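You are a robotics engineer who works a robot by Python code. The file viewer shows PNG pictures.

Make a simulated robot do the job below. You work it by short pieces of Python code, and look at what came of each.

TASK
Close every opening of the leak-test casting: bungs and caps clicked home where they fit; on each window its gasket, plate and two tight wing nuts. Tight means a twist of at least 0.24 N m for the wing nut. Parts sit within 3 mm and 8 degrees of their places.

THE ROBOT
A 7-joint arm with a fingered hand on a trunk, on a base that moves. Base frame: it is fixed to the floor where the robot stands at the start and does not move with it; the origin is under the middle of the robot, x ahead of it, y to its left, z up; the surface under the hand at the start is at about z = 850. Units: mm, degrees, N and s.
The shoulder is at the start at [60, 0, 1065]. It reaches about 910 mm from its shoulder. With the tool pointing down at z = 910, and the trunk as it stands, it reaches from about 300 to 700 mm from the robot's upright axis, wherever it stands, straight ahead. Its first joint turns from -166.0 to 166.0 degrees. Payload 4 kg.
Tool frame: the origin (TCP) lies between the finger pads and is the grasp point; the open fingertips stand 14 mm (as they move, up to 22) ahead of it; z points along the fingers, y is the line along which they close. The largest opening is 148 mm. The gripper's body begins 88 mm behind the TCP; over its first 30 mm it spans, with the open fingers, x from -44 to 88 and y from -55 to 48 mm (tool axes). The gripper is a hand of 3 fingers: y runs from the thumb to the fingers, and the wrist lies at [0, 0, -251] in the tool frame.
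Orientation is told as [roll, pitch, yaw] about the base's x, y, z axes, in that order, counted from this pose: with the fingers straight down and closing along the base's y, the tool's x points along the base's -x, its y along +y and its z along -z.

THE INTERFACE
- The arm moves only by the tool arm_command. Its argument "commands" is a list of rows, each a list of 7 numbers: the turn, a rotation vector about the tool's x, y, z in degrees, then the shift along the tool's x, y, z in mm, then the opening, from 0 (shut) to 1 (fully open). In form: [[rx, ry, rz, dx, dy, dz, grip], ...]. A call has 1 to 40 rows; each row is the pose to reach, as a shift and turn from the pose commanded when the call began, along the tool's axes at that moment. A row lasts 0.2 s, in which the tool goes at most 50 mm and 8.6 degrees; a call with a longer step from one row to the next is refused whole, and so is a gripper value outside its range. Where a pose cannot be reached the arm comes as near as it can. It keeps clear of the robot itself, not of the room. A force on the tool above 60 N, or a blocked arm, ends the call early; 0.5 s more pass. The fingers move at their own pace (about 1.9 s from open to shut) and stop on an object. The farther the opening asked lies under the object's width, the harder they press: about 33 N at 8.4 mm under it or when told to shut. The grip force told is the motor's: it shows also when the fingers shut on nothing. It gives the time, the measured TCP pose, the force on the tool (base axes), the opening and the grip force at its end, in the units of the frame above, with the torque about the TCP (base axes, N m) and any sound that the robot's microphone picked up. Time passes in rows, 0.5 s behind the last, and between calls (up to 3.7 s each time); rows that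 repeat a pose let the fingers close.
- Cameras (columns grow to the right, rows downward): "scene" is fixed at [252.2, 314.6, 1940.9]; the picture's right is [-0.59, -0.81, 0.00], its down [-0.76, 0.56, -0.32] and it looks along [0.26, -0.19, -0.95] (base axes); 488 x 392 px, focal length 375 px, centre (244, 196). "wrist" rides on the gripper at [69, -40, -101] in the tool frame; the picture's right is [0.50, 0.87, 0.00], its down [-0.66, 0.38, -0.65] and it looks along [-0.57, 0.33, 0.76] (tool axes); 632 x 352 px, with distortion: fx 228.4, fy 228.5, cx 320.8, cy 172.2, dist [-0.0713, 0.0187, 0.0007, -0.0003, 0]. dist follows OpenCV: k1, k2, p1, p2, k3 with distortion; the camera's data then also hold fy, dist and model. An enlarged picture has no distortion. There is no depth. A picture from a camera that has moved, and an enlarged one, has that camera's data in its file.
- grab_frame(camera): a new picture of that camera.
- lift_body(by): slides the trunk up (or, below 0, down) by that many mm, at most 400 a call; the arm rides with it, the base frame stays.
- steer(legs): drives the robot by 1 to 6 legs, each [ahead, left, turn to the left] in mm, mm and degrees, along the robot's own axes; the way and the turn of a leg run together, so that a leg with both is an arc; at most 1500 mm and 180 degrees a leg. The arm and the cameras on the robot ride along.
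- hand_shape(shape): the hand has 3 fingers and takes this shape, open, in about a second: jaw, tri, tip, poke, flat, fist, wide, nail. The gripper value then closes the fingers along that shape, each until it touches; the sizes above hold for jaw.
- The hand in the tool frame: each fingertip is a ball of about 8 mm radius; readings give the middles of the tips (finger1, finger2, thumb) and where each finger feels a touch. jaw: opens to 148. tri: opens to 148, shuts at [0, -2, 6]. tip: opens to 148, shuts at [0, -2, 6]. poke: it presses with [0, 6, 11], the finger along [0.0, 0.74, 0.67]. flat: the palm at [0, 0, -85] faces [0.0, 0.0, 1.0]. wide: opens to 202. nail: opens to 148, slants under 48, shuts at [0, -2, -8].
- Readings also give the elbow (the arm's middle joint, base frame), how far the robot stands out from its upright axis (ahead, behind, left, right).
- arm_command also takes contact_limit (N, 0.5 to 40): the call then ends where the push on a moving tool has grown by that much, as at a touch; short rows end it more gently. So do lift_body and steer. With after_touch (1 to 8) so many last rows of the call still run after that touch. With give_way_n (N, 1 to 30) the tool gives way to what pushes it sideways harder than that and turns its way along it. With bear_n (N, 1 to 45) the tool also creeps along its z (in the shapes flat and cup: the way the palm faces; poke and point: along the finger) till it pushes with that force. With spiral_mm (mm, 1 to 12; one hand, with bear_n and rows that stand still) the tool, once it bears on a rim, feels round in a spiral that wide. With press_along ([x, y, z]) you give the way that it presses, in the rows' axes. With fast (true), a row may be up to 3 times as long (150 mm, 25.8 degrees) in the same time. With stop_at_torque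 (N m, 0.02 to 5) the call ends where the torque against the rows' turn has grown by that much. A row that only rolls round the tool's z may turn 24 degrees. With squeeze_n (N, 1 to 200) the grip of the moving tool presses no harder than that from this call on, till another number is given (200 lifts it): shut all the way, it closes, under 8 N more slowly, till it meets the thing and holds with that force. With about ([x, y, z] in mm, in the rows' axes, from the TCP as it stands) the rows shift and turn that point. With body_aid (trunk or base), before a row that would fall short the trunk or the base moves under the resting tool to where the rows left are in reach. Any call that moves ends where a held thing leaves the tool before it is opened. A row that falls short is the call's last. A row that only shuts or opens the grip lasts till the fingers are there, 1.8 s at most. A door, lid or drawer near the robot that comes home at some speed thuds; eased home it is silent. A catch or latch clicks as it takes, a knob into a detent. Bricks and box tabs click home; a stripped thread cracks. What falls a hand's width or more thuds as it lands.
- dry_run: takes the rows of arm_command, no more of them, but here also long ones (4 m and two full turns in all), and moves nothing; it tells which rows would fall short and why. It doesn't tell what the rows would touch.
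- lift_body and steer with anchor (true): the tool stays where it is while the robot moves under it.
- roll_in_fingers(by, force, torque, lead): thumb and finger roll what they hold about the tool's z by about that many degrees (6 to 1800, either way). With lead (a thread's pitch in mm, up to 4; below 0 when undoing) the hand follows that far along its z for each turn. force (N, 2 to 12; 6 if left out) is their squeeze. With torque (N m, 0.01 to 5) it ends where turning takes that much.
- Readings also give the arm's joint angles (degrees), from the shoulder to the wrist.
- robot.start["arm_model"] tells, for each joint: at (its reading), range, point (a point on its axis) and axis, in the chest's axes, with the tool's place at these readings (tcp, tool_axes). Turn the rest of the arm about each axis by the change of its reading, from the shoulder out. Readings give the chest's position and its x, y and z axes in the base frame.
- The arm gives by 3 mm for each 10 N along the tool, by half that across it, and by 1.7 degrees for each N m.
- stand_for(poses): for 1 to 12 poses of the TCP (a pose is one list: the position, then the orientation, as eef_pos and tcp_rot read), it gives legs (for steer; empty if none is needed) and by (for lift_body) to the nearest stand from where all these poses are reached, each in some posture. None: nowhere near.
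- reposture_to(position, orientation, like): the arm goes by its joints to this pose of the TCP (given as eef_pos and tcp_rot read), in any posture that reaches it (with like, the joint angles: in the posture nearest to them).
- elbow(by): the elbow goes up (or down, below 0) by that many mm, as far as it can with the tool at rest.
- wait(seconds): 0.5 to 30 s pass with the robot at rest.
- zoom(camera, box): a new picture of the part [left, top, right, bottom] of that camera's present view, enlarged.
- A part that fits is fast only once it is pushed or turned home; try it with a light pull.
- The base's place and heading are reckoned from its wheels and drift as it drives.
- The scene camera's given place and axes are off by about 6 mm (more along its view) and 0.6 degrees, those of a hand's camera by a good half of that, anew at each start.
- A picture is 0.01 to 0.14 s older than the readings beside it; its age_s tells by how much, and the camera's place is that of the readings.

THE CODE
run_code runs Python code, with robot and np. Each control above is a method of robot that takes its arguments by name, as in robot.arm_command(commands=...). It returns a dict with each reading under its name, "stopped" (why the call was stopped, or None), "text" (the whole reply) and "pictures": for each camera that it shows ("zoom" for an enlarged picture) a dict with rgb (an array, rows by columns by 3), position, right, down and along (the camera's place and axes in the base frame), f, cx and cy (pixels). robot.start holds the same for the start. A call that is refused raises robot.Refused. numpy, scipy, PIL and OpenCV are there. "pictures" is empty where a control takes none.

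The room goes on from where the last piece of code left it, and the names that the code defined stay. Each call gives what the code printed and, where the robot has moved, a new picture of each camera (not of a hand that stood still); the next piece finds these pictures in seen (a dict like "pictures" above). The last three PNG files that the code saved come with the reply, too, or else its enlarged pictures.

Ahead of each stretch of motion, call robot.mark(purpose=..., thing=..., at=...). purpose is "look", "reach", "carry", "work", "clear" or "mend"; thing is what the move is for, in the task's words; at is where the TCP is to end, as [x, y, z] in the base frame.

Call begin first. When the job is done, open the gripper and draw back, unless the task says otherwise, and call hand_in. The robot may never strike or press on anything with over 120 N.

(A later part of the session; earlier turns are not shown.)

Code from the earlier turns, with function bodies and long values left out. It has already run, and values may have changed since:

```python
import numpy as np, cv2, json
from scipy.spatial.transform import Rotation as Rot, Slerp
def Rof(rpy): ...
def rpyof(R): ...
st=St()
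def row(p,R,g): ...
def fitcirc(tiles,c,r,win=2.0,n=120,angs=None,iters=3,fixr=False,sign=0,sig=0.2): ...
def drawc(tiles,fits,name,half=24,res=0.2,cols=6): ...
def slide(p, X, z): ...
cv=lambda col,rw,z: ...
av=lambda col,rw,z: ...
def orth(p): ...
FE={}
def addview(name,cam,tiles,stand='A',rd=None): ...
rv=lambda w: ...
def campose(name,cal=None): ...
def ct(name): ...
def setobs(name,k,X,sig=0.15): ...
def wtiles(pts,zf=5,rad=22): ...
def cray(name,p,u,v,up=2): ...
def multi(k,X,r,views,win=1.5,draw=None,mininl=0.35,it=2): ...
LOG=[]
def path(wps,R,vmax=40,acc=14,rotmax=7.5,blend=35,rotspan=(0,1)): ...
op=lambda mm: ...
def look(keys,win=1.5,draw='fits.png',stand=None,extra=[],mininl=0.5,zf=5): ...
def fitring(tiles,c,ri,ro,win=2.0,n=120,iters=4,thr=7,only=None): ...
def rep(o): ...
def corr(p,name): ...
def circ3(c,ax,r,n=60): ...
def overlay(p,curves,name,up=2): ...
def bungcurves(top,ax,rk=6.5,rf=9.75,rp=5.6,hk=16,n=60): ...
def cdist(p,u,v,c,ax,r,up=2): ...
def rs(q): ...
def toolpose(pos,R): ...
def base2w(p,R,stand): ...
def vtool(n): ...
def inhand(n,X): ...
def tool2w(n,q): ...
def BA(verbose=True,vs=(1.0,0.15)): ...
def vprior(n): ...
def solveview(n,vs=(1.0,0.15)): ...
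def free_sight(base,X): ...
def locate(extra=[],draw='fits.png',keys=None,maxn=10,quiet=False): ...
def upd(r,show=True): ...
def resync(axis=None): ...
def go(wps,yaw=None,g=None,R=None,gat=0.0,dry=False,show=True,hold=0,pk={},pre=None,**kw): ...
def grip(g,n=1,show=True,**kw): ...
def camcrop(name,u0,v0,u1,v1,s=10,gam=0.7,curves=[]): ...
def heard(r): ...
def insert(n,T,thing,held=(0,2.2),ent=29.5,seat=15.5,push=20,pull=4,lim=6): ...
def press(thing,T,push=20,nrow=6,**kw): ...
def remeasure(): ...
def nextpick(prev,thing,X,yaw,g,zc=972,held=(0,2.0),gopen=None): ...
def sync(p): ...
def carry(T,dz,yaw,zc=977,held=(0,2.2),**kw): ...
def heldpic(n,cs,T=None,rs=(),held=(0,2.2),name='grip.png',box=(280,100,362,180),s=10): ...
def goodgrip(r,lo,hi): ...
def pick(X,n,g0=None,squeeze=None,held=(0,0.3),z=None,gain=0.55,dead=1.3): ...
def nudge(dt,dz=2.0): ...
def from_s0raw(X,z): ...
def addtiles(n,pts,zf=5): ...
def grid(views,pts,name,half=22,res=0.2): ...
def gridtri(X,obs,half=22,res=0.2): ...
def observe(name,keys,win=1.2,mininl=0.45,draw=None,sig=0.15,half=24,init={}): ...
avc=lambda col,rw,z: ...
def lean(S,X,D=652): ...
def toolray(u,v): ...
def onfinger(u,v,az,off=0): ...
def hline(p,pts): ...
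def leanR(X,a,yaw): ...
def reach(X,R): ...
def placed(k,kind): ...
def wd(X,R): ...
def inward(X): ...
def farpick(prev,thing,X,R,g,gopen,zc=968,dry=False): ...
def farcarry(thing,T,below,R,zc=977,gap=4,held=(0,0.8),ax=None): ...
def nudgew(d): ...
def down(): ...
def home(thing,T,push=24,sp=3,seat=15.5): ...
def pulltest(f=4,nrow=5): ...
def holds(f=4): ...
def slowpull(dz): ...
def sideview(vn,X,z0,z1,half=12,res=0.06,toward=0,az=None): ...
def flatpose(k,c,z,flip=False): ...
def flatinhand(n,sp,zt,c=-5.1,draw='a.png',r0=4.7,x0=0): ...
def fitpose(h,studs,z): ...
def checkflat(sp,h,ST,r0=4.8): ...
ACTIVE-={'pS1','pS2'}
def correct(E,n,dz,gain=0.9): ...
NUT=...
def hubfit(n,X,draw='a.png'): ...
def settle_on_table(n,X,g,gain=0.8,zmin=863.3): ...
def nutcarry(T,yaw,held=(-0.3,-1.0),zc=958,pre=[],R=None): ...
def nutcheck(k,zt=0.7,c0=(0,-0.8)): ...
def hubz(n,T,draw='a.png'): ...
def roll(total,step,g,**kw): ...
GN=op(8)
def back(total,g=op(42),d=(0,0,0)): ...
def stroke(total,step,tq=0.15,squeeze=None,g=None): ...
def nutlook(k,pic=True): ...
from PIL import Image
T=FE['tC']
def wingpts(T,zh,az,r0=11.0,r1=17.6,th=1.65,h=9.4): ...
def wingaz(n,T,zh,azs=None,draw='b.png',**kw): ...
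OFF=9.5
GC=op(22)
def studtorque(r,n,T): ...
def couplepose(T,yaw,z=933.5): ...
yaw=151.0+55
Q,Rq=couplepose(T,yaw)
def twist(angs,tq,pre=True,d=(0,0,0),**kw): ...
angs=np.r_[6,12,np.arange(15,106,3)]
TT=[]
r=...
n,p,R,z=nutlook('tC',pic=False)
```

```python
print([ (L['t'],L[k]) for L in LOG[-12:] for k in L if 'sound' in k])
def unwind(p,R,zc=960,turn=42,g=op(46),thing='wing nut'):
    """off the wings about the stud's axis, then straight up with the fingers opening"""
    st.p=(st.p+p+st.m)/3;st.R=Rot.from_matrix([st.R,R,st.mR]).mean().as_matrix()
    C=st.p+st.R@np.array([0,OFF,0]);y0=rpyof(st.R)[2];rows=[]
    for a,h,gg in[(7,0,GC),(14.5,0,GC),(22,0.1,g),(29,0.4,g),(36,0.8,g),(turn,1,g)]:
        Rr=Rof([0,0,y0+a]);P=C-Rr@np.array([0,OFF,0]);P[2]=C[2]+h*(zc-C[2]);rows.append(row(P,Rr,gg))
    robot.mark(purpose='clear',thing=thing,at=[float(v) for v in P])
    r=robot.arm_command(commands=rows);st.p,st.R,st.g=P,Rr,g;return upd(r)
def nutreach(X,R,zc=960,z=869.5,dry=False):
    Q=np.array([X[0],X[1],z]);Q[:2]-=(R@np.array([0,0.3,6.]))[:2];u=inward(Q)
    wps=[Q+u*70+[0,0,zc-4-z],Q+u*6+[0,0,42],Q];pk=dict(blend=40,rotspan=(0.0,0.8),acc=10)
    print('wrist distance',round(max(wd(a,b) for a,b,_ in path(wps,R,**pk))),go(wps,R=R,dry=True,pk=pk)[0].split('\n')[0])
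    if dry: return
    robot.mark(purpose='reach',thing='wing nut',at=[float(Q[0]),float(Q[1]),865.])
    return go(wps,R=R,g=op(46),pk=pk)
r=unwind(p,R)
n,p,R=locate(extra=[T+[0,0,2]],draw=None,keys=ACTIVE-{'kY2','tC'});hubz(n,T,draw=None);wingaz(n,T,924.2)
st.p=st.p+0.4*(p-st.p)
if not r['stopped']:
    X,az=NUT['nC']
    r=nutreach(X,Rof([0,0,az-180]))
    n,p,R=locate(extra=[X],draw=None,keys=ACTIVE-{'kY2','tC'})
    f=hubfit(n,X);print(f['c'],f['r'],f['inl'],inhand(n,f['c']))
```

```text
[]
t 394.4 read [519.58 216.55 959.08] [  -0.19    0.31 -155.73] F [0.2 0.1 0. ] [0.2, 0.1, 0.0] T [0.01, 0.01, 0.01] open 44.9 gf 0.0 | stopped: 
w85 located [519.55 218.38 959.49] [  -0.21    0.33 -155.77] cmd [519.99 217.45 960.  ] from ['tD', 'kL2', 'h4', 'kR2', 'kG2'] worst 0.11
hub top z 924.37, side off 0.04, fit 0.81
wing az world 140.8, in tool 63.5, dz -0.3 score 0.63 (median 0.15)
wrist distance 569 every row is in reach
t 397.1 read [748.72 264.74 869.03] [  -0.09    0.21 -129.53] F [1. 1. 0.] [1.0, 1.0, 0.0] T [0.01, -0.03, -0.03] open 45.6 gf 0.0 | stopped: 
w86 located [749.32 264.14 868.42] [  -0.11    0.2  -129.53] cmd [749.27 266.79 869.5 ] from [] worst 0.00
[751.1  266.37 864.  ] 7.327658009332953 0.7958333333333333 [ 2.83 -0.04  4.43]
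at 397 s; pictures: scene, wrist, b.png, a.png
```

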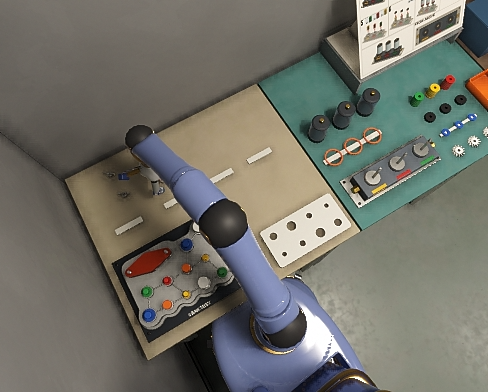

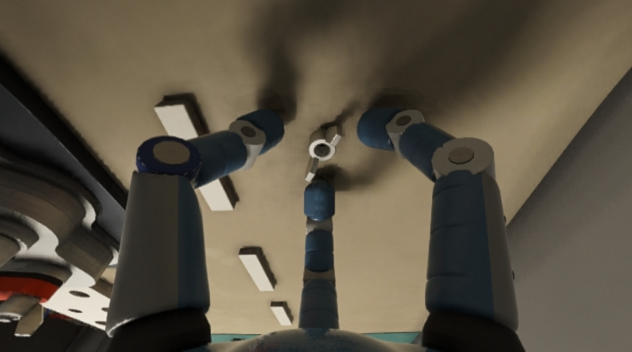

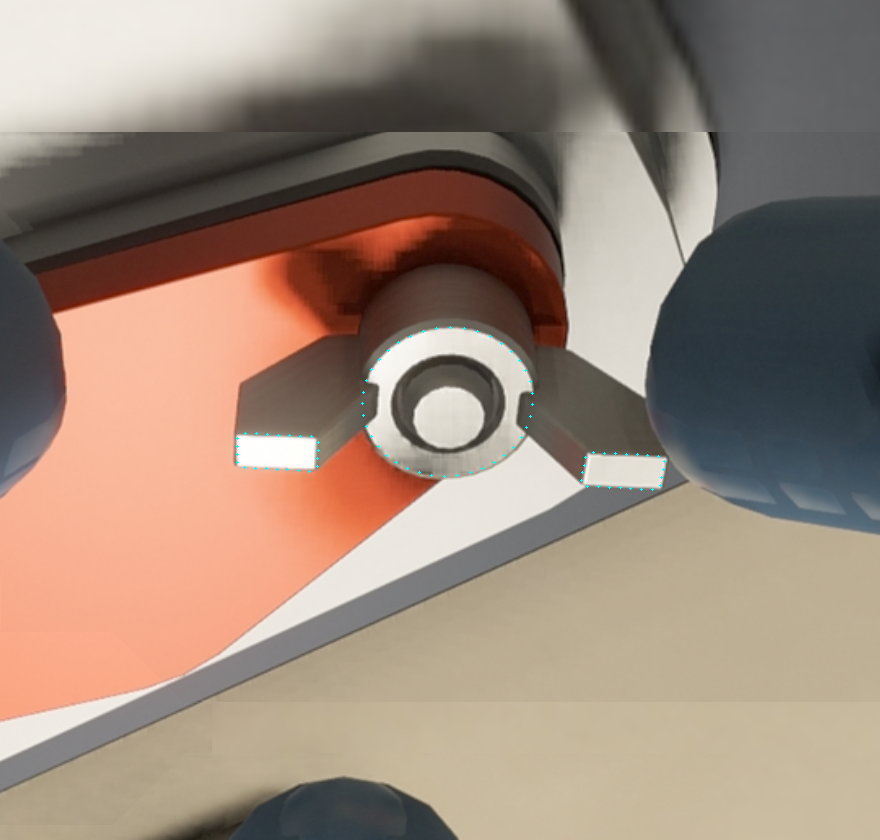

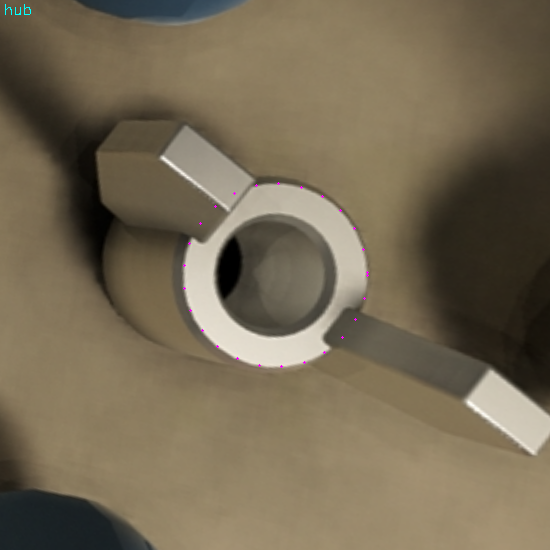

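```python
wingaz(n,f['c'],864.0,draw=None)
r=settle_on_table(n,f['c'],op(34))
r=grip(GN,squeeze_n=9);print(r['fingertips'])
n,p,R=locate(extra=[st.p],draw=None,keys=ACTIVE-{'kY2','tC'})
f=hubfit(n,tool2w(n,[0,-0.8,1.0]));print(f['c'],f['r'],f['inl'],inhand(n,f['c']))
wingaz(n,f['c'],f['c'][2])
```

```text
wing az world 51.5, in tool 179.0, dz -0.7 score 0.55 (median 0.11)
t 398.9 read [751.23 268.14 865.93] [  -0.09    0.21 -129.43] F [ 0.2 -0.3  0.5] [0.2, -0.3, 0.5] T [-0.06, -0.02, -0.02] open 34.2 gf 0.0 | stopped: stopped in row 5: the force on the tool changed by as much as was asked; the commanded pose now lies on the ro
    {'touch': [None, [-20.4, 9.9, 15.0], None]}
t 399.6 read [751.23 268.24 865.43] [  -0.09    0.21 -129.43] F [-0.25  0.03  0.99] [-0.6, -0.2, -0.1] T [-0.01, 0.01, -0.02] open 19.7 gf 8.9 | stopped: 
    {'touch': [[12.3, 0.4, 4.2], [-10.6, 3.1, 5.2], [-0.4, -8.4, 6.0]]}
[[12.8, 8.2, 4.1], [-13.3, 7.7, 3.9], [-0.2, -15.4, 4.9]]
w87 located [751.19 268.43 865.18] [  -0.12    0.14 -129.51] cmd [750.89 267.49 865.8 ] from [] worst 0.00
[749.91 268.34 864.18] 7.433614672265472 0.7708333333333334 [-0.88 -0.93  1.  ]
wing az world 51.5, in tool 179.0, dz -0.5 score 0.55 (median 0.16)
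at 400 s; pictures: scene, wrist, a.png, b.png
```

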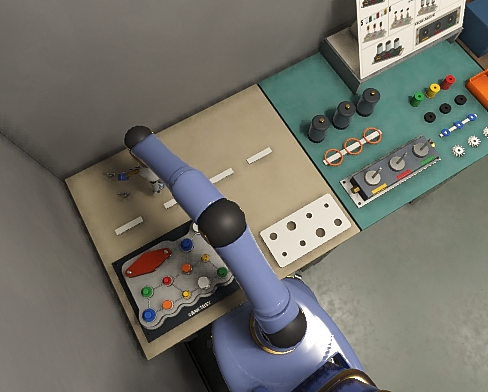

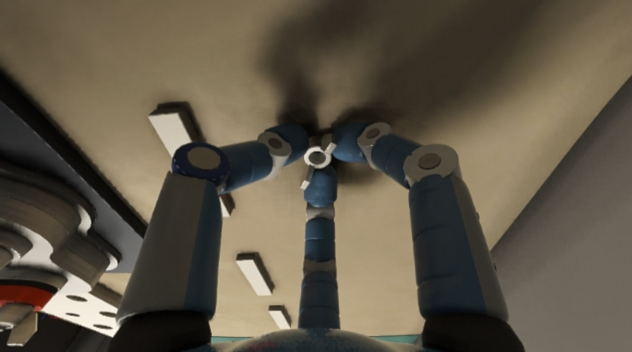

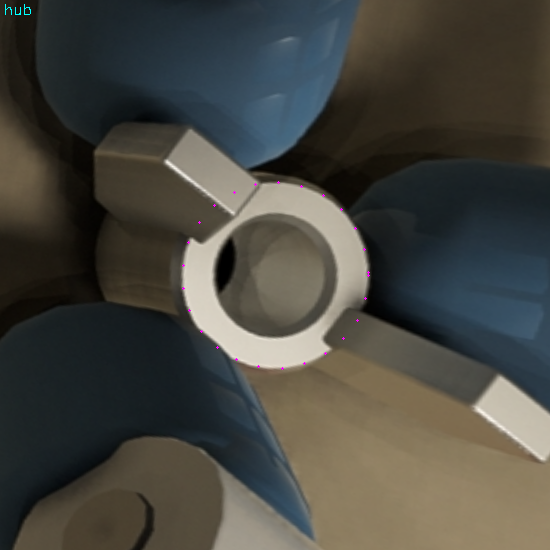

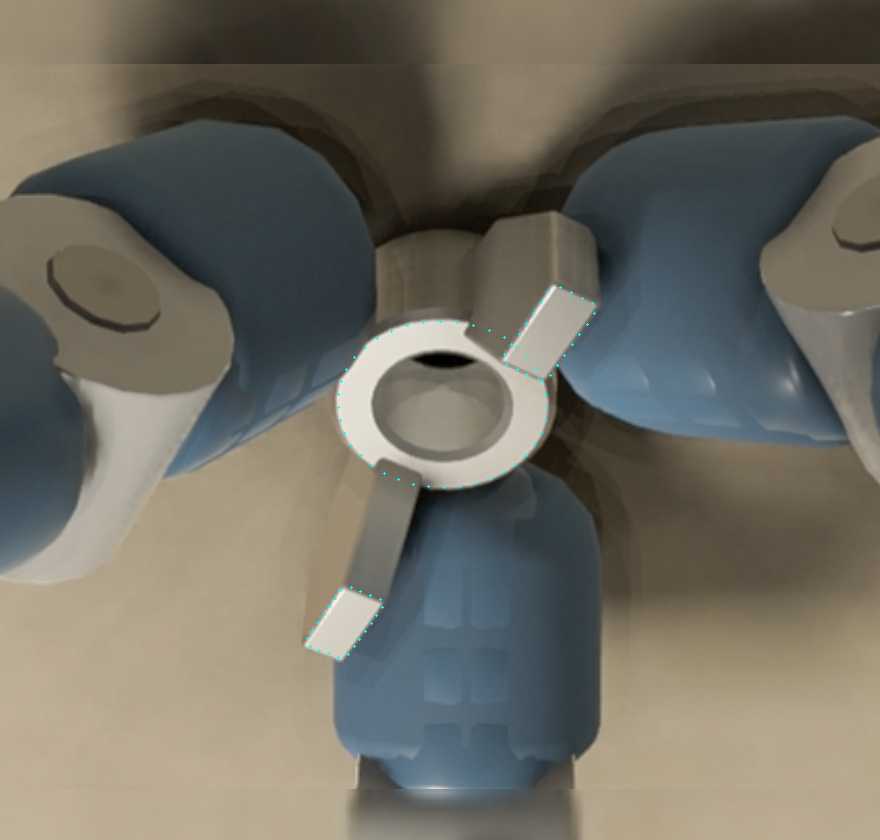

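```python
st.p[:2]+=0.4*((p+st.m)[:2]/2-st.p[:2])
T=FE['tD']
r=nutcarry(T,46,held=(-0.4,-1.1))
print(r['fingertips'],r['joint angles'])
ACTIVE.discard('tC')
n,p,R,c=nutcheck('tD',c0=(-0.4,-1.1))
```

```text
every row is in reach
t 406.5 read [438.09 220.98 941.66] [ 0.29  0.09 45.47] F [-0.7  0.1  0. ] [-0.7, 0.1, 0.0] T [0.01, -0.03, 0.01] open 15.9 gf 9.2 | stopped: 
    {'touch': [[6.8, 1.9, 4.7], [-9.4, 3.8, 5.2], [-0.9, -8.9, 5.3]]}
[[10.7, 5.5, 5.0], [-12.5, 7.2, 5.2], [-0.3, -13.4, 5.1]] [20.4, -19.8, 13.6, 134.1, 5.2, 65.6, -145.5]
w88 located [437.91 221.16 941.41] [ 0.3   0.12 45.47] cmd [438.69 218.45 941.58] from ['kR2', 'kL2', 'kB2', 'tB', 'kG2'] worst 0.29
hub top in hand [-0.74 -1.15  0.7 ] r 7.32 hub - stud [-0.51  2.9  14.32]
at 407 s; pictures: scene, wrist, a.png, b.png
```

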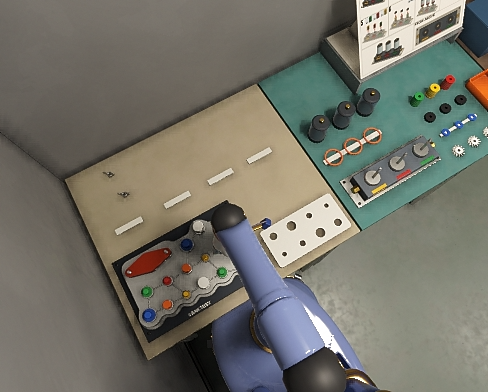

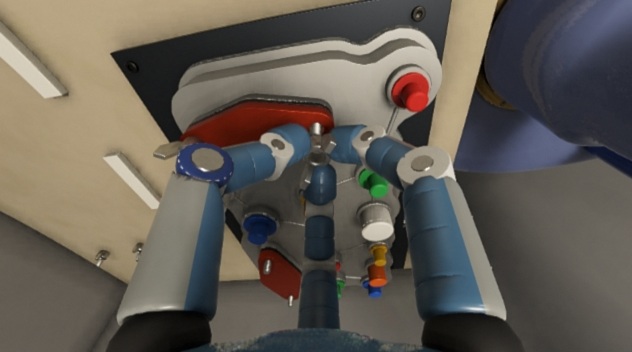

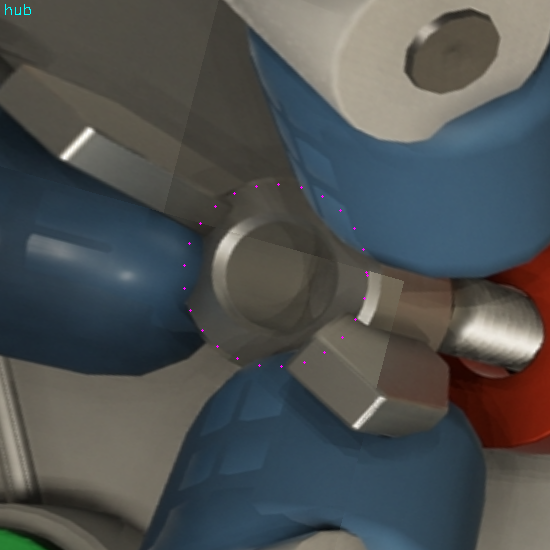

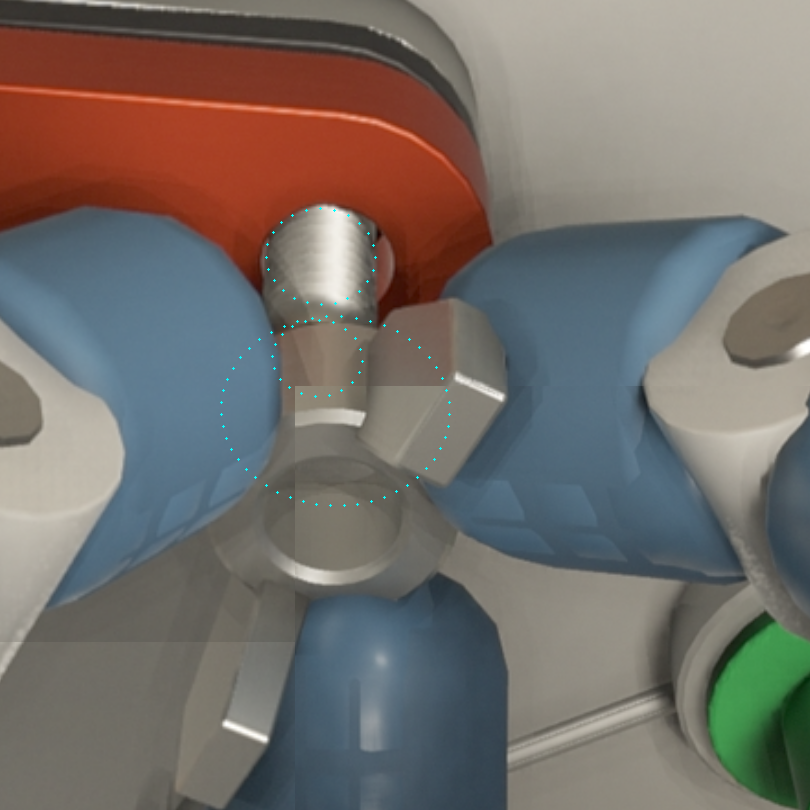

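```python
r=nudgew([0.4,-2.4,-0.6]);print(r['eef_pos'],r['wrist_force'])
n,p,R,c=nutcheck('tD',c0=(-0.7,-1.1))
```

```text
[436.0, 214.8, 940.4] [-0.5, -1.0, -0.6]
w89 located [438.18 218.38 940.15] [ 0.28  0.04 45.41] cmd [439.09 216.05 940.98] from ['kL2', 'kB2', 'tB', 'kR2', 'kG2'] worst 0.26
no hub
at 407 s; pictures: scene, wrist, 1188_zoom.png, 1189_zoom.png, 1190_zoom.png
```

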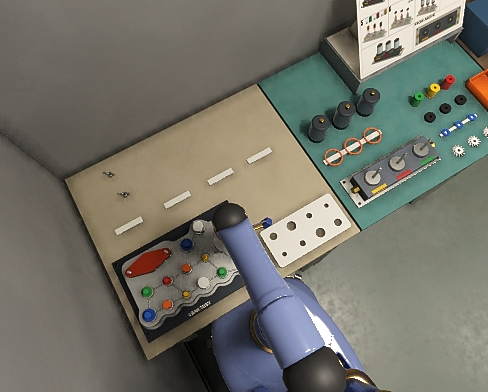

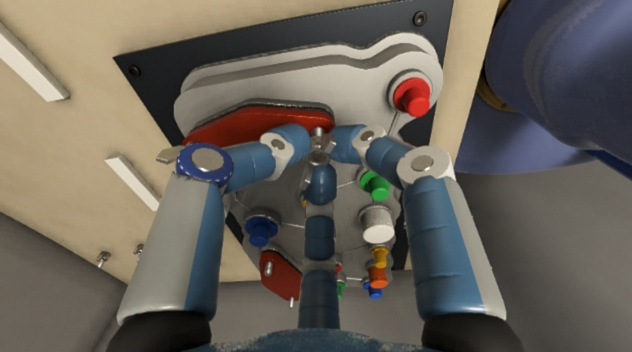

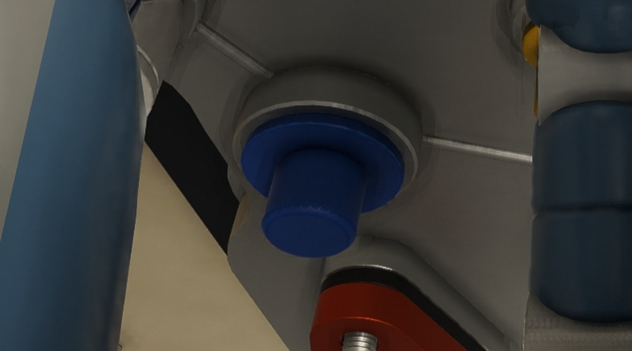

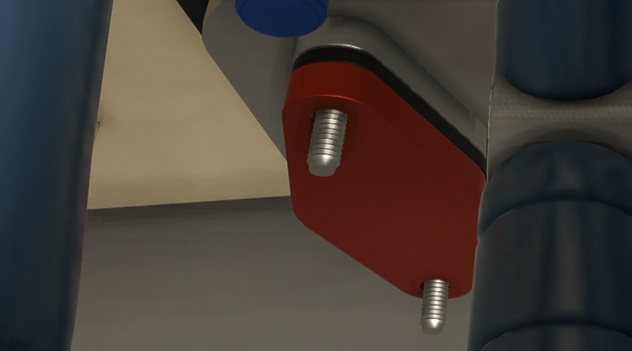

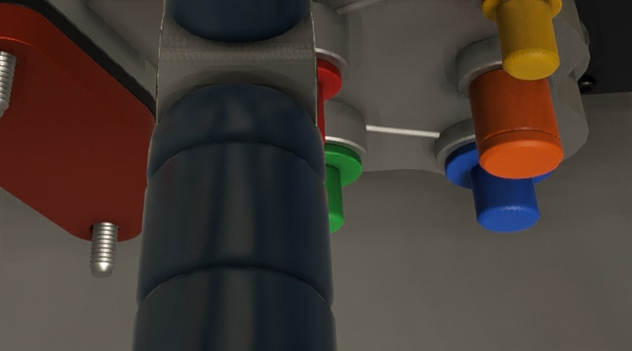

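```python
print(tool2w(n,[-0.74,-1.15,0.7])-T)
r=go([st.p+[0.25,0,-1.5],st.p+[0.25,0,-13.5]],contact_limit=2.8,pk=dict(vmax=1.3,acc=1.3,blend=0.3))
n,p,R,z=nutlook('tD')
im=camcrop(n,275,105,365,205,s=9,curves=[circ3(T+[0,0,3.2],[0,0,1],7.35,50),circ3(T,[0,0,1],3,20),circ3(T-[0,0,13.2],[0,0,1],3.9,24)]);Image.fromarray(im).save('b.png')
```

```text
[-0.24  0.12 13.06]
t 409.6 read [438.39 218.08 931.16] [ 0.29  0.09 45.47] F [-1.  -0.1  1.5] [-1.0, -0.1, 1.5] T [-0.04, -0.01, -0.01] open 16.0 gf 8.8 | stopped: stopped in row 10: the force on the tool changed by as much as was asked; the commanded pose now lies on the r
    {'touch': [[7.8, 2.1, 4.6], [-9.0, 3.8, 3.6], [-1.9, -8.7, 5.1]]}
w90 located [438.32 218.52 930.25] [ 0.26  0.08 45.44] cmd [439.34 216.05 930.79] from ['kR2', 'kG2', 'kL2', 'kB2', 'tB', 'kR1'] worst 0.65
hub top z 929.51, side off 0.08, fit 0.46
stud in hand [-0.63 -1.43  3.86]
at 410 s; pictures: scene, wrist, a.png, b.png
```

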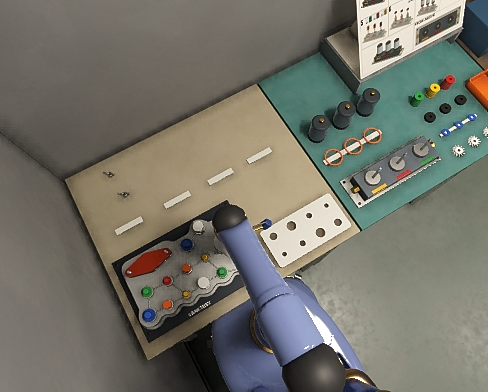

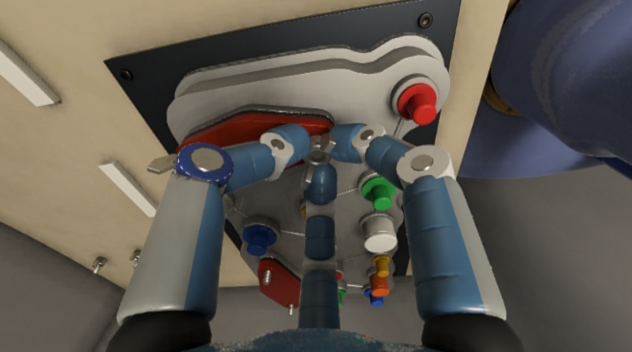

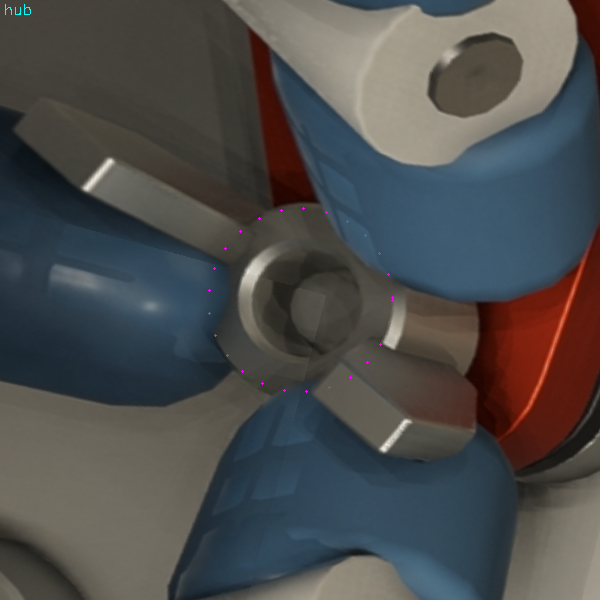

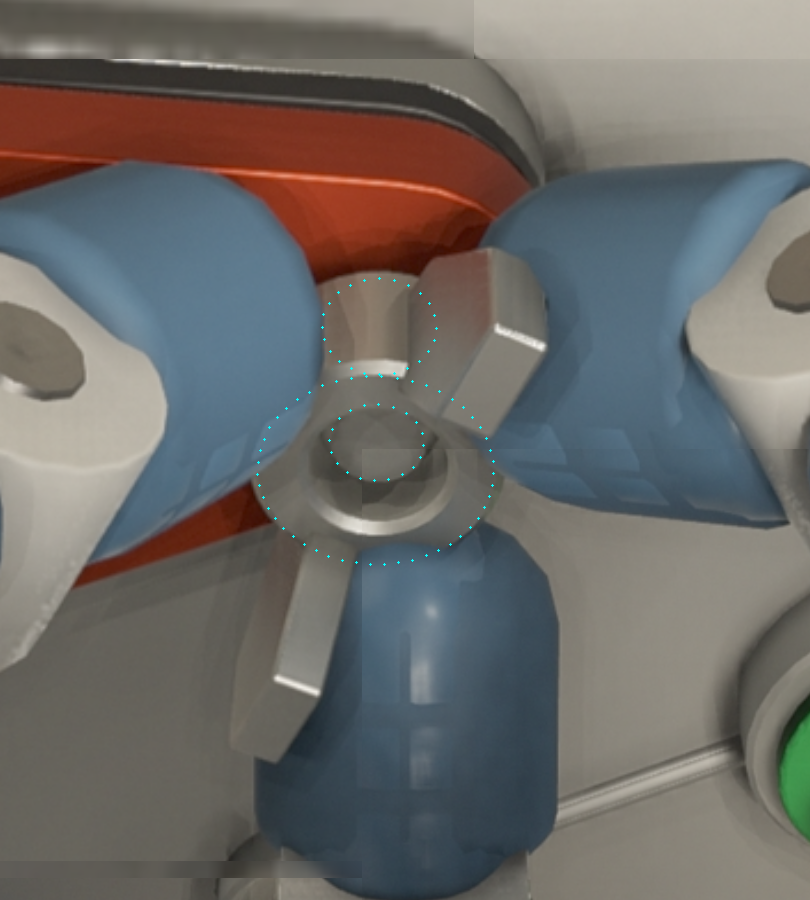

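```python
def firststroke(total,d,step=20,dry=False):
    dt=[float(v) for v in st.R.T@np.array(d,float)]
    N=int(np.ceil((total-8)/step));angs=np.r_[8,np.linspace(8,total,N+1)[1:]]
    rows=[[0,0,float(a),*dt,float(st.g)] for a in angs]
    if dry: return robot.dry_run(commands=rows)['text']
    r=robot.arm_command(commands=rows,bear_n=2.5,stop_at_torque=0.15);upd(r)
    st.p=st.p+np.array(d,float)
    if r['stopped']:
        done=(rpyof(st.R)[2]-rpyof(st.mR)[2])%360
        if done>total+25: done-=360
        st.R=st.R@rv(np.array([0,0,done]));print('turned',round(done,1))
    else: st.R=st.R@rv(np.array([0,0,float(total)]))
    resync();return r
d=(T-p)*0.7;d[2]=0;print(d)
tx=firststroke(300,d,dry=True);print(tx)
if tx.startswith('every row'):
    robot.mark(purpose='work',thing='wing nut',at=[float(T[0]),float(T[1]),927.5])
    r=firststroke(300,d);print(r['joint angles'],r['fingertips'])
    n,p,R,z=nutlook('tD');wingaz(n,T,z or 928.5)
```

```text
[ 1.01 -0.38  0.  ]
every row is in reach
fingertips at the last pose, as now bent (base frame): [[435.0, 203.0, 925.0], [428.0, 224.0, 926.0], [452.0, 219.0, 925.0]]
t 413.3 read [439.09 215.68 928.76] [ -0.31   0.01 105.17] F [-1.5 -3.6  1.1] [-1.5, -3.6, 1.1] T [-0.01, 0.02, 0.06] open 16.7 gf 9.0 | stopped: 
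    {'touch': [[6.4, 3.6, 3.3], [-10.2, 3.4, 4.2], [-1.5, -7.9, 4.4]]}
[90.5, -49.0, 53.8, 135.8, 38.2, 80.6, 108.7] [[11.5, 6.9, 3.3], [-11.1, 8.2, 3.8], [0.6, -12.3, 4.3]]
w91 located [439.56 217.31 927.91] [ -0.19   0.06 105.29] cmd [440.35 215.67 928.49] from ['h4', 'kG2', 'kB2', 'kL2', 'tB', 'tA', 'kR2'] worst 0.68
hub top z 928.45, side off 0.06, fit 0.44
stud in hand [-0.59 -0.36  1.53]
wing az world 111.5, in tool 173.8, dz -0.2 score 0.48 (median 0.15)
at 413 s; pictures: scene, wrist, a.png, b.png
```

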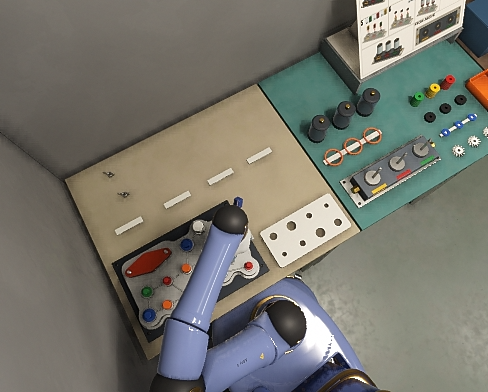

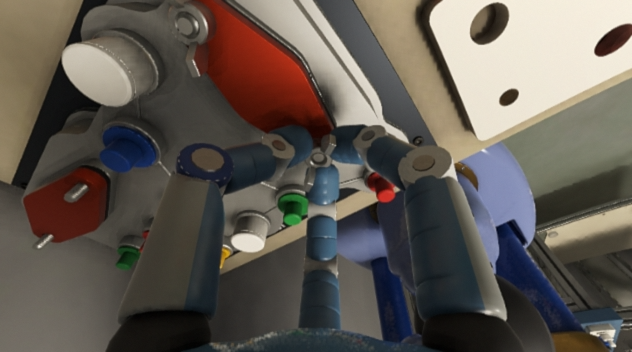

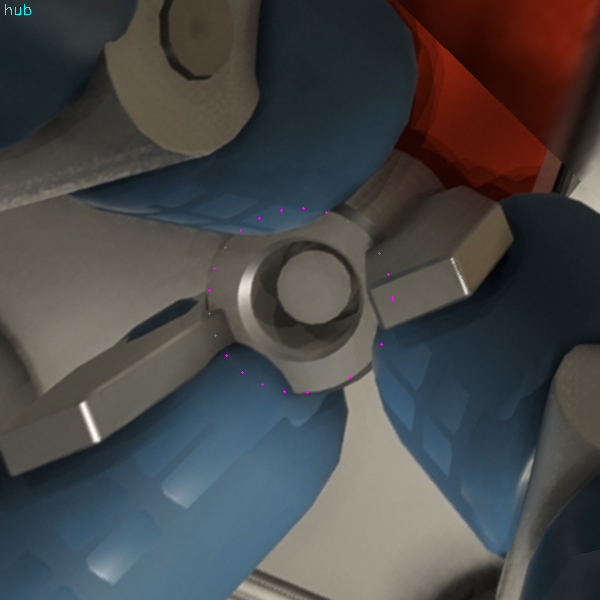

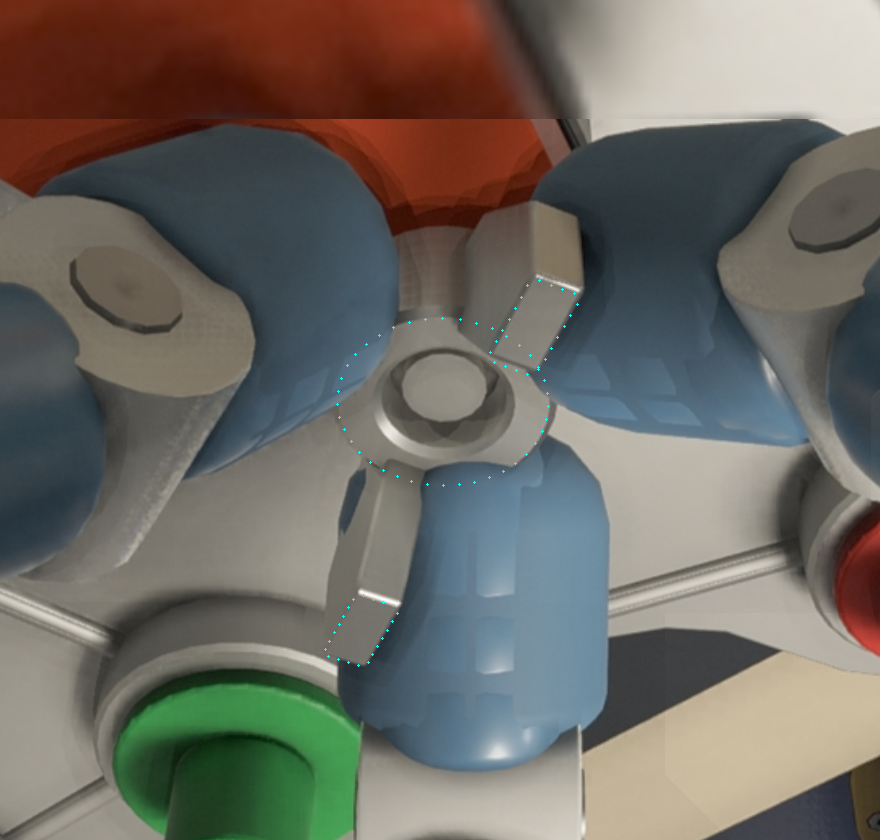

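```python
print(st.last['text'])
for L in LOG[-8:]: print(L['t'],L['elbow'],L['joint angles'])
print(robot.start['arm_model'])
g=seen['scene'];Image.fromarray(g['rgb']).resize((976,784),Image.LANCZOS).save('a.png')
```

```text
t: 413.3
eef_pos: [437.0, 212.8, 928.4]
tcp_rot: [-0.3, 0.0, 105.2]
wrist_force: [-1.5, -3.6, 1.1]
torque: [-0.01, 0.02, 0.06]
opening: 16.7
gripper_force: 9.0
shape: tip
fingertips: [[11.5, 6.9, 3.3], [-11.1, 8.2, 3.8], [0.6, -12.3, 4.3]]
touch: [[6.4, 3.6, 3.3], [-10.2, 3.4, 4.2], [-1.5, -7.9, 4.4]]
joint angles: [90.5, -49.0, 53.8, 135.8, 38.2, 80.6, 108.7]
elbow: [236.6, 472.1, 1203.9]
joints allow a turn about the tool's z of: [90.0, -150.0]
trunk travel left (down, up): [-400.0, 190.0]
robot x, y, heading: [146.1, 226.6, -0.1]
stands out: [373.0, 339.0, 328.0, 328.0]
chest position: [145.1, 231.1, 964.6]
chest axes: [[1.0, -0.0039, 0.0002], [0.0039, 1.0, 0.0001], [-0.0002, -0.0001, 1.0]]
394.4 [205.6, 233.4, 1301.6] [5.3, -6.0, 2.4, 119.0, 0.6, 66.8, 62.3]
397.1 [438.2, 231.5, 1210.5] [0.6, 36.9, 6.5, 76.1, -4.0, 67.1, 45.6]
398.9 [435.8, 229.1, 1208.9] [0.3, 37.6, 6.5, 75.7, -4.1, 66.9, 45.8]
399.6 [435.8, 229.1, 1208.9] [0.3, 37.6, 6.5, 75.7, -4.0, 66.8, 45.8]
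406.5 [132.3, 267.6, 1295.6] [20.4, -19.8, 13.6, 134.1, 5.2, 65.6, -145.5]
407.0 [132.5, 267.5, 1293.4] [20.5, -19.6, 13.2, 134.2, 5.1, 65.3, -145.9]
409.6 [134.4, 264.5, 1296.7] [20.3, -18.9, 13.4, 135.5, 5.0, 63.3, -145.6]
413.3 [236.6, 472.1, 1203.9] [90.5, -49.0, 53.8, 135.8, 38.2, 80.6, 108.7]
{'at': [22.21, -16.11, 5.74, 105.73, 1.59, 90.31, -106.7], 'range': [[-164.0, 164.0], [-84.0, 118.0], [-147.0, 147.0], [2.0, 147.0], [-164.0, 164.0], [-115.0, 115.0], [-172.0, 172.0]], 'point': [[60.0, -0.1, -161.7], [60.0, -0.1, 0.2], [34.1, 10.5, 97.2], [7.3, 25.4, 333.7], [106.5, -3.3, 370.7], [317.1, -66.4, 371.8], [317.1, -66.4, 301.8]], 'axis': [[0.0, 0.0001, -1.0], [0.378, 0.9258, 0.0001], [-0.2568, 0.1048, 0.9608], [0.2872, 0.9575, -0.0277], [0.9579, -0.2871, 0.0052], [0.2871, 0.9579, 0.0001], [-0.0002, 0.0001, -1.0]], 'slides': [False, False, False, False, False, False, False], 'tcp': [317.1, -66.4, 121.2], 'tool_axes': [[-1.0, -0.0002, 0.0002], [-0.0002, 1.0, 0.0001], [-0.0002, 0.0001, -1.0]]}
at 413 s; pictures: a.png
```

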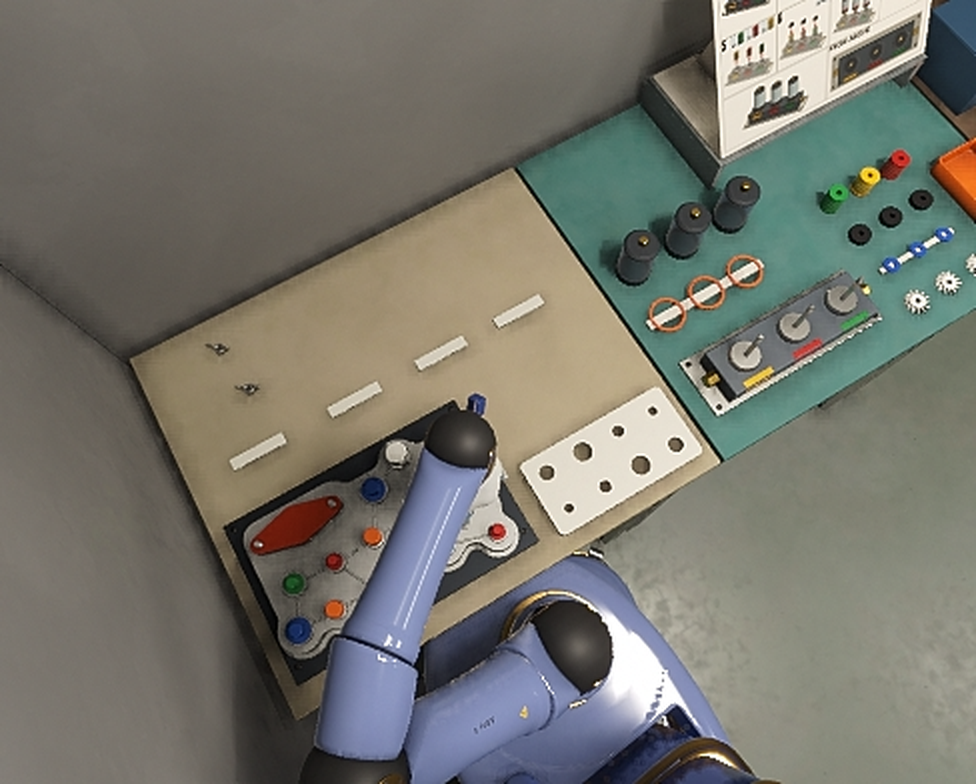

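```python
for L in LOG:
    if 315<L['t']<380: print(L['t'],L['elbow'],L['joint angles'],L.get("joints allow a turn about the tool's z of"))
for L in LOG[-4:]: print(L['t'],L.get("joints allow a turn about the tool's z of"))
for tot in(120,180,240,300):
    N=int(np.ceil(tot/23.5));rows=[[0,0,float(a),0,0,0,op(42)] for a in np.linspace(0,-tot,N+1)[1:]]
    d=robot.dry_run(commands=rows);print(tot,d['text'],[k for k in d])
```

```text
315.8 [212.9, 236.4, 1302.2] [18.4, -4.7, 14.0, 120.9, 1.0, 63.6, -144.8] [320.0, -20.0]
316.2 [212.9, 236.4, 1302.2] [18.5, -4.8, 13.8, 121.2, 1.0, 63.3, -145.1] [320.0, -20.0]
317.9 [219.1, 233.7, 1302.8] [18.5, -4.2, 13.8, 122.0, 0.9, 62.1, -145.1] [320.0, -20.0]
319.2 [217.0, 234.0, 1301.9] [18.4, -4.0, 13.8, 122.3, 0.8, 61.4, -145.0] [320.0, -20.0]
319.6 [217.9, 237.6, 1303.8] [18.4, -3.9, 13.8, 122.2, 0.8, 61.5, -145.0] [320.0, -20.0]
323.1 [219.0, 237.3, 1303.7] [25.9, -3.9, 20.7, 122.4, 1.4, 60.9, 154.2] [20.0, -320.0]
327.6 [220.9, 232.5, 1300.8] [10.4, -3.5, 6.1, 122.4, 0.3, 60.9, -144.7] [320.0, -20.0]
331.9 [222.7, 233.6, 1302.4] [18.3, -3.3, 13.9, 122.4, 0.8, 60.9, 155.4] [20.0, -320.0]
336.2 [223.9, 229.6, 1304.3] [4.9, -3.2, 0.8, 122.1, -0.1, 61.2, -144.3] [310.0, -20.0]
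340.6 [221.3, 232.2, 1304.2] [14.3, -3.3, 9.6, 122.3, 0.5, 60.9, 155.0] [10.0, -320.0]
344.9 [218.8, 226.9, 1301.4] [1.7, -3.2, -2.4, 122.0, -0.3, 61.3, -144.1] [310.0, -20.0]
354.5 [219.7, 231.5, 1302.3] [11.8, -3.5, 7.1, 122.5, 0.4, 60.7, 155.2] [10.0, -320.0]
358.8 [221.5, 229.1, 1303.5] [0.0, -3.3, -4.1, 122.1, -0.2, 61.3, -144.3] [310.0, -20.0]
368.3 [220.0, 229.2, 1304.0] [8.3, -3.7, 3.8, 122.6, 0.1, 61.0, 95.4] [70.0, -270.0]
372.7 [220.2, 230.3, 1303.0] [10.2, -3.5, 5.9, 122.1, 0.5, 61.9, 155.2] [10.0, -330.0]
376.6 [219.7, 227.5, 1302.2] [5.3, -3.3, 1.0, 122.5, 0.1, 60.7, 22.5] [150.0, -190.0]
406.5 [60.0, -30.0]
407.0 [60.0, -30.0]
409.6 [90.0, -30.0]
413.3 [90.0, -150.0]
120 every row is in reach
fingertips at the last pose, as now bent (base frame): [[450.0, 218.0, 924.0], [435.0, 201.0, 924.0], [428.0, 224.0, 924.0]] ['stopped', 'text', 'every row is in reach', 'fingertips at the last pose, as now bent (base frame)', 'pictures']
180 every row is in reach
fingertips at the last pose, as now bent (base frame): [[441.0, 227.0, 924.0], [448.0, 206.0, 924.0], [425.0, 211.0, 924.0]] ['stopped', 'text', 'every row is in reach', 'fingertips at the last pose, as now bent (base frame)', 'pictures']
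240 every row is in reach
fingertips at the last pose, as now bent (base frame): [[428.0, 224.0, 924.0], [450.0, 220.0, 924.0], [434.0, 202.0, 924.0]] ['stopped', 'text', 'every row is in reach', 'fingertips at the last pose, as now bent (base frame)', 'pictures']
300 every row is in reach
fingertips at the last pose, as now bent (base frame): [[425.0, 212.0, 924.0], [439.0, 228.0, 924.0], [447.0, 206.0, 924.0]] ['stopped', 'text', 'every row is in reach', 'fingertips at the last pose, as now bent (base frame)', 'pictures']
at 413 s; pictures: scene, wrist
```

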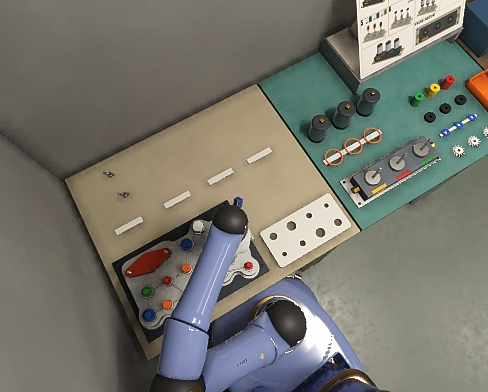

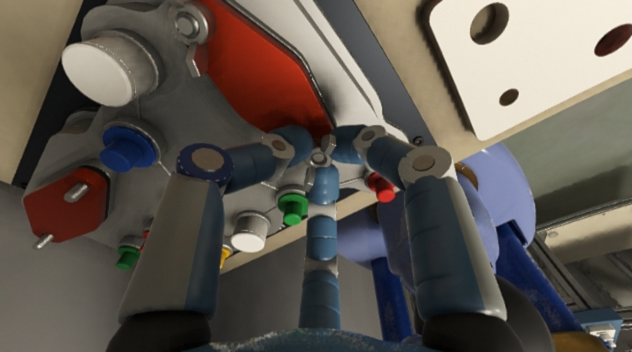

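```python
AL="joints allow a turn about the tool's z of"
def guard(r,ymax=492):
    print('   elbow',r['elbow'],'J7',r['joint angles'][6],r.get(AL),'F',r['wrist_force'],'Tz',r['torque'][2],'pos',st.m)
    return (not r['stopped']) and r['elbow'][1]<ymax
r=roll(42,14,GN,stop_at_torque=0.15)
if guard(r):
    r=back(180)
    if guard(r):
        r=stroke(180,20);guard(r)
n,p,R,z=nutlook('tD');wingaz(n,T,z or 927.7)
```

```text
t 414.3 read [438.59 216.68 928.36] [ 0.09  0.1  63.47] F [-1.6 -2.3  1.6] [-1.6, -2.3, 1.6] T [-0.01, 0.0, 0.02] open 17.0 gf 9.3 | stopped: 
    {'touch': [[6.2, 4.9, 3.5], [-10.7, 3.4, 4.3], [-2.1, -8.1, 3.7]]}
   elbow [284.3, 503.4, 1151.9] J7 140.2 [50.0, -360.0] F [-1.6, -2.3, 1.6] Tz 0.02 pos [438.59 216.68 928.36]
w92 located [439.1  217.55 927.91] [ 0.02  0.13 63.54] cmd [440.35 215.67 928.49] from ['kG2', 'kR1', 'kS2', 'kR2', 'kB2'] worst 0.33
stud in hand [-0.68 -0.4   1.53]
wing az world 70.0, in tool 173.5, dz 0.3 score 0.50 (median 0.13)
at 414 s; pictures: scene, wrist, b.png
```

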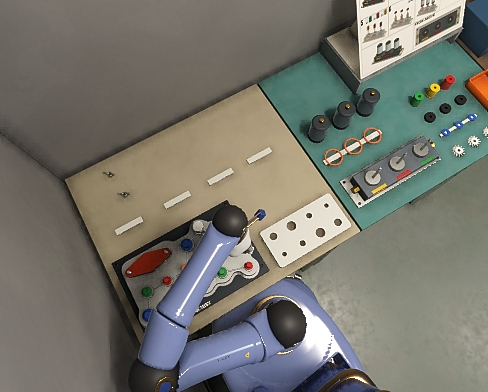

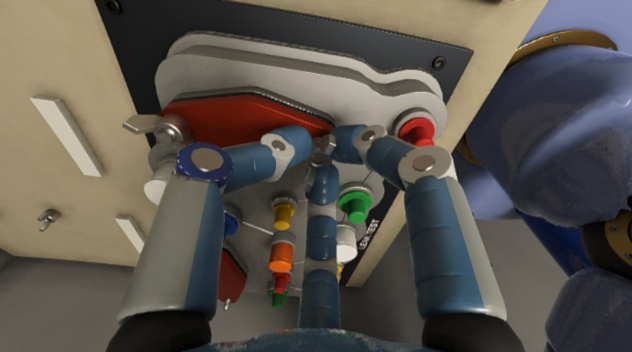

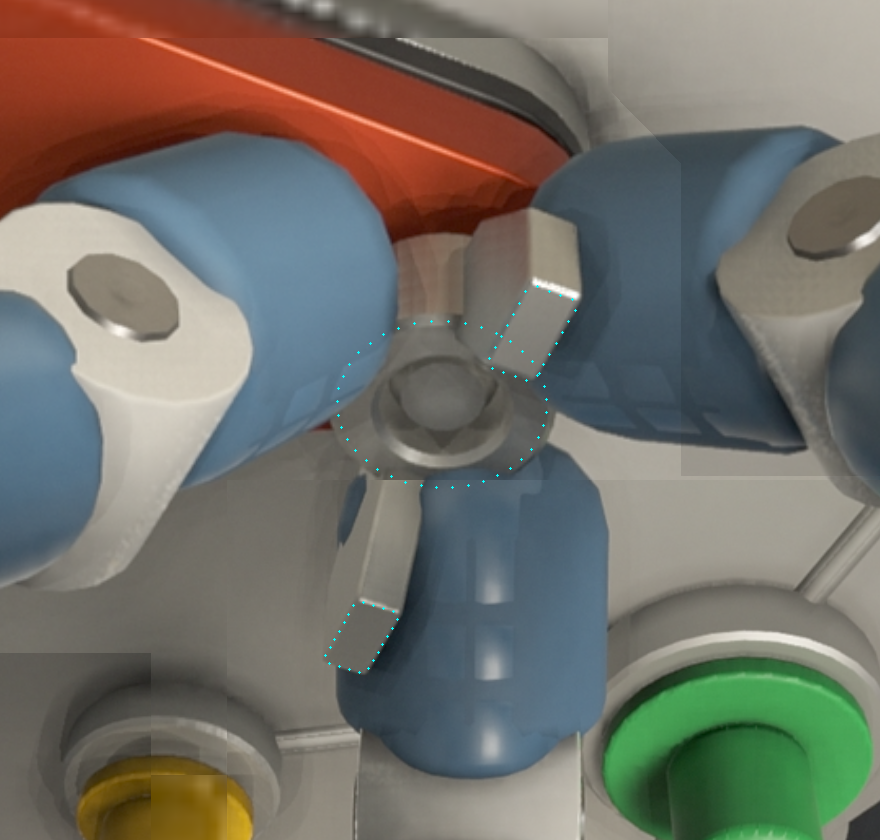

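```python
r=back(47)
ok=guard(r,500)
if ok:
    rows=[[0,0,float(a),0,0,0,op(42)] for a in np.linspace(0,-313,15)[1:]]
    tx=robot.dry_run(commands=rows)['text'];print(tx)
    if tx.startswith('every row'):
        r=robot.arm_command(commands=rows);st.R=st.R@rv(np.array([0,0,-313.]));upd(r);guard(r);print(r['joint angles'])
n,p,R,z=nutlook('tD');wingaz(n,T,z or 928.3)
```

```text
elbow [229.1, 466.9, 1211.4] J7 104.8 [100.0, -60.0] F [0.1, -0.5, 0.2] Tz -0.02 pos [438.79 217.18 927.86]
every row is in reach
fingertips at the last pose, as now bent (base frame): [[413.0, 199.0, 922.0], [436.0, 243.0, 922.0], [463.0, 202.0, 922.0]]
t 420.5 read [439.69 217.88 928.46] [ 0.09 -0.1  63.87] F [ 0.1 -0.9 -0.4] [0.1, -0.9, -0.4] T [0.02, 0.04, -0.01] open 42.4 gf 0.1 | stopped: 
   elbow [137.5, 245.0, 1297.1] J7 -160.8 [360.0, -20.0] F [0.1, -0.9, -0.4] Tz -0.01 pos [439.69 217.88 928.46]
[11.5, -18.0, 6.2, 135.5, 2.3, 62.6, -160.8]
w93 located [440.53 218.13 927.75] [ 0.12 -0.06 63.89] cmd [440.35 215.67 928.49] from ['kG2', 'kB2', 'tB', 'kS2'] worst 0.21
hub top z 928.31, side off 0.10, fit 0.68
stud in hand [0.48 0.62 1.37]
wing az world 69.8, in tool 174.1, dz -0.3 score 0.50 (median 0.13)
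at 420 s; pictures: scene, wrist, a.png, b.png
```

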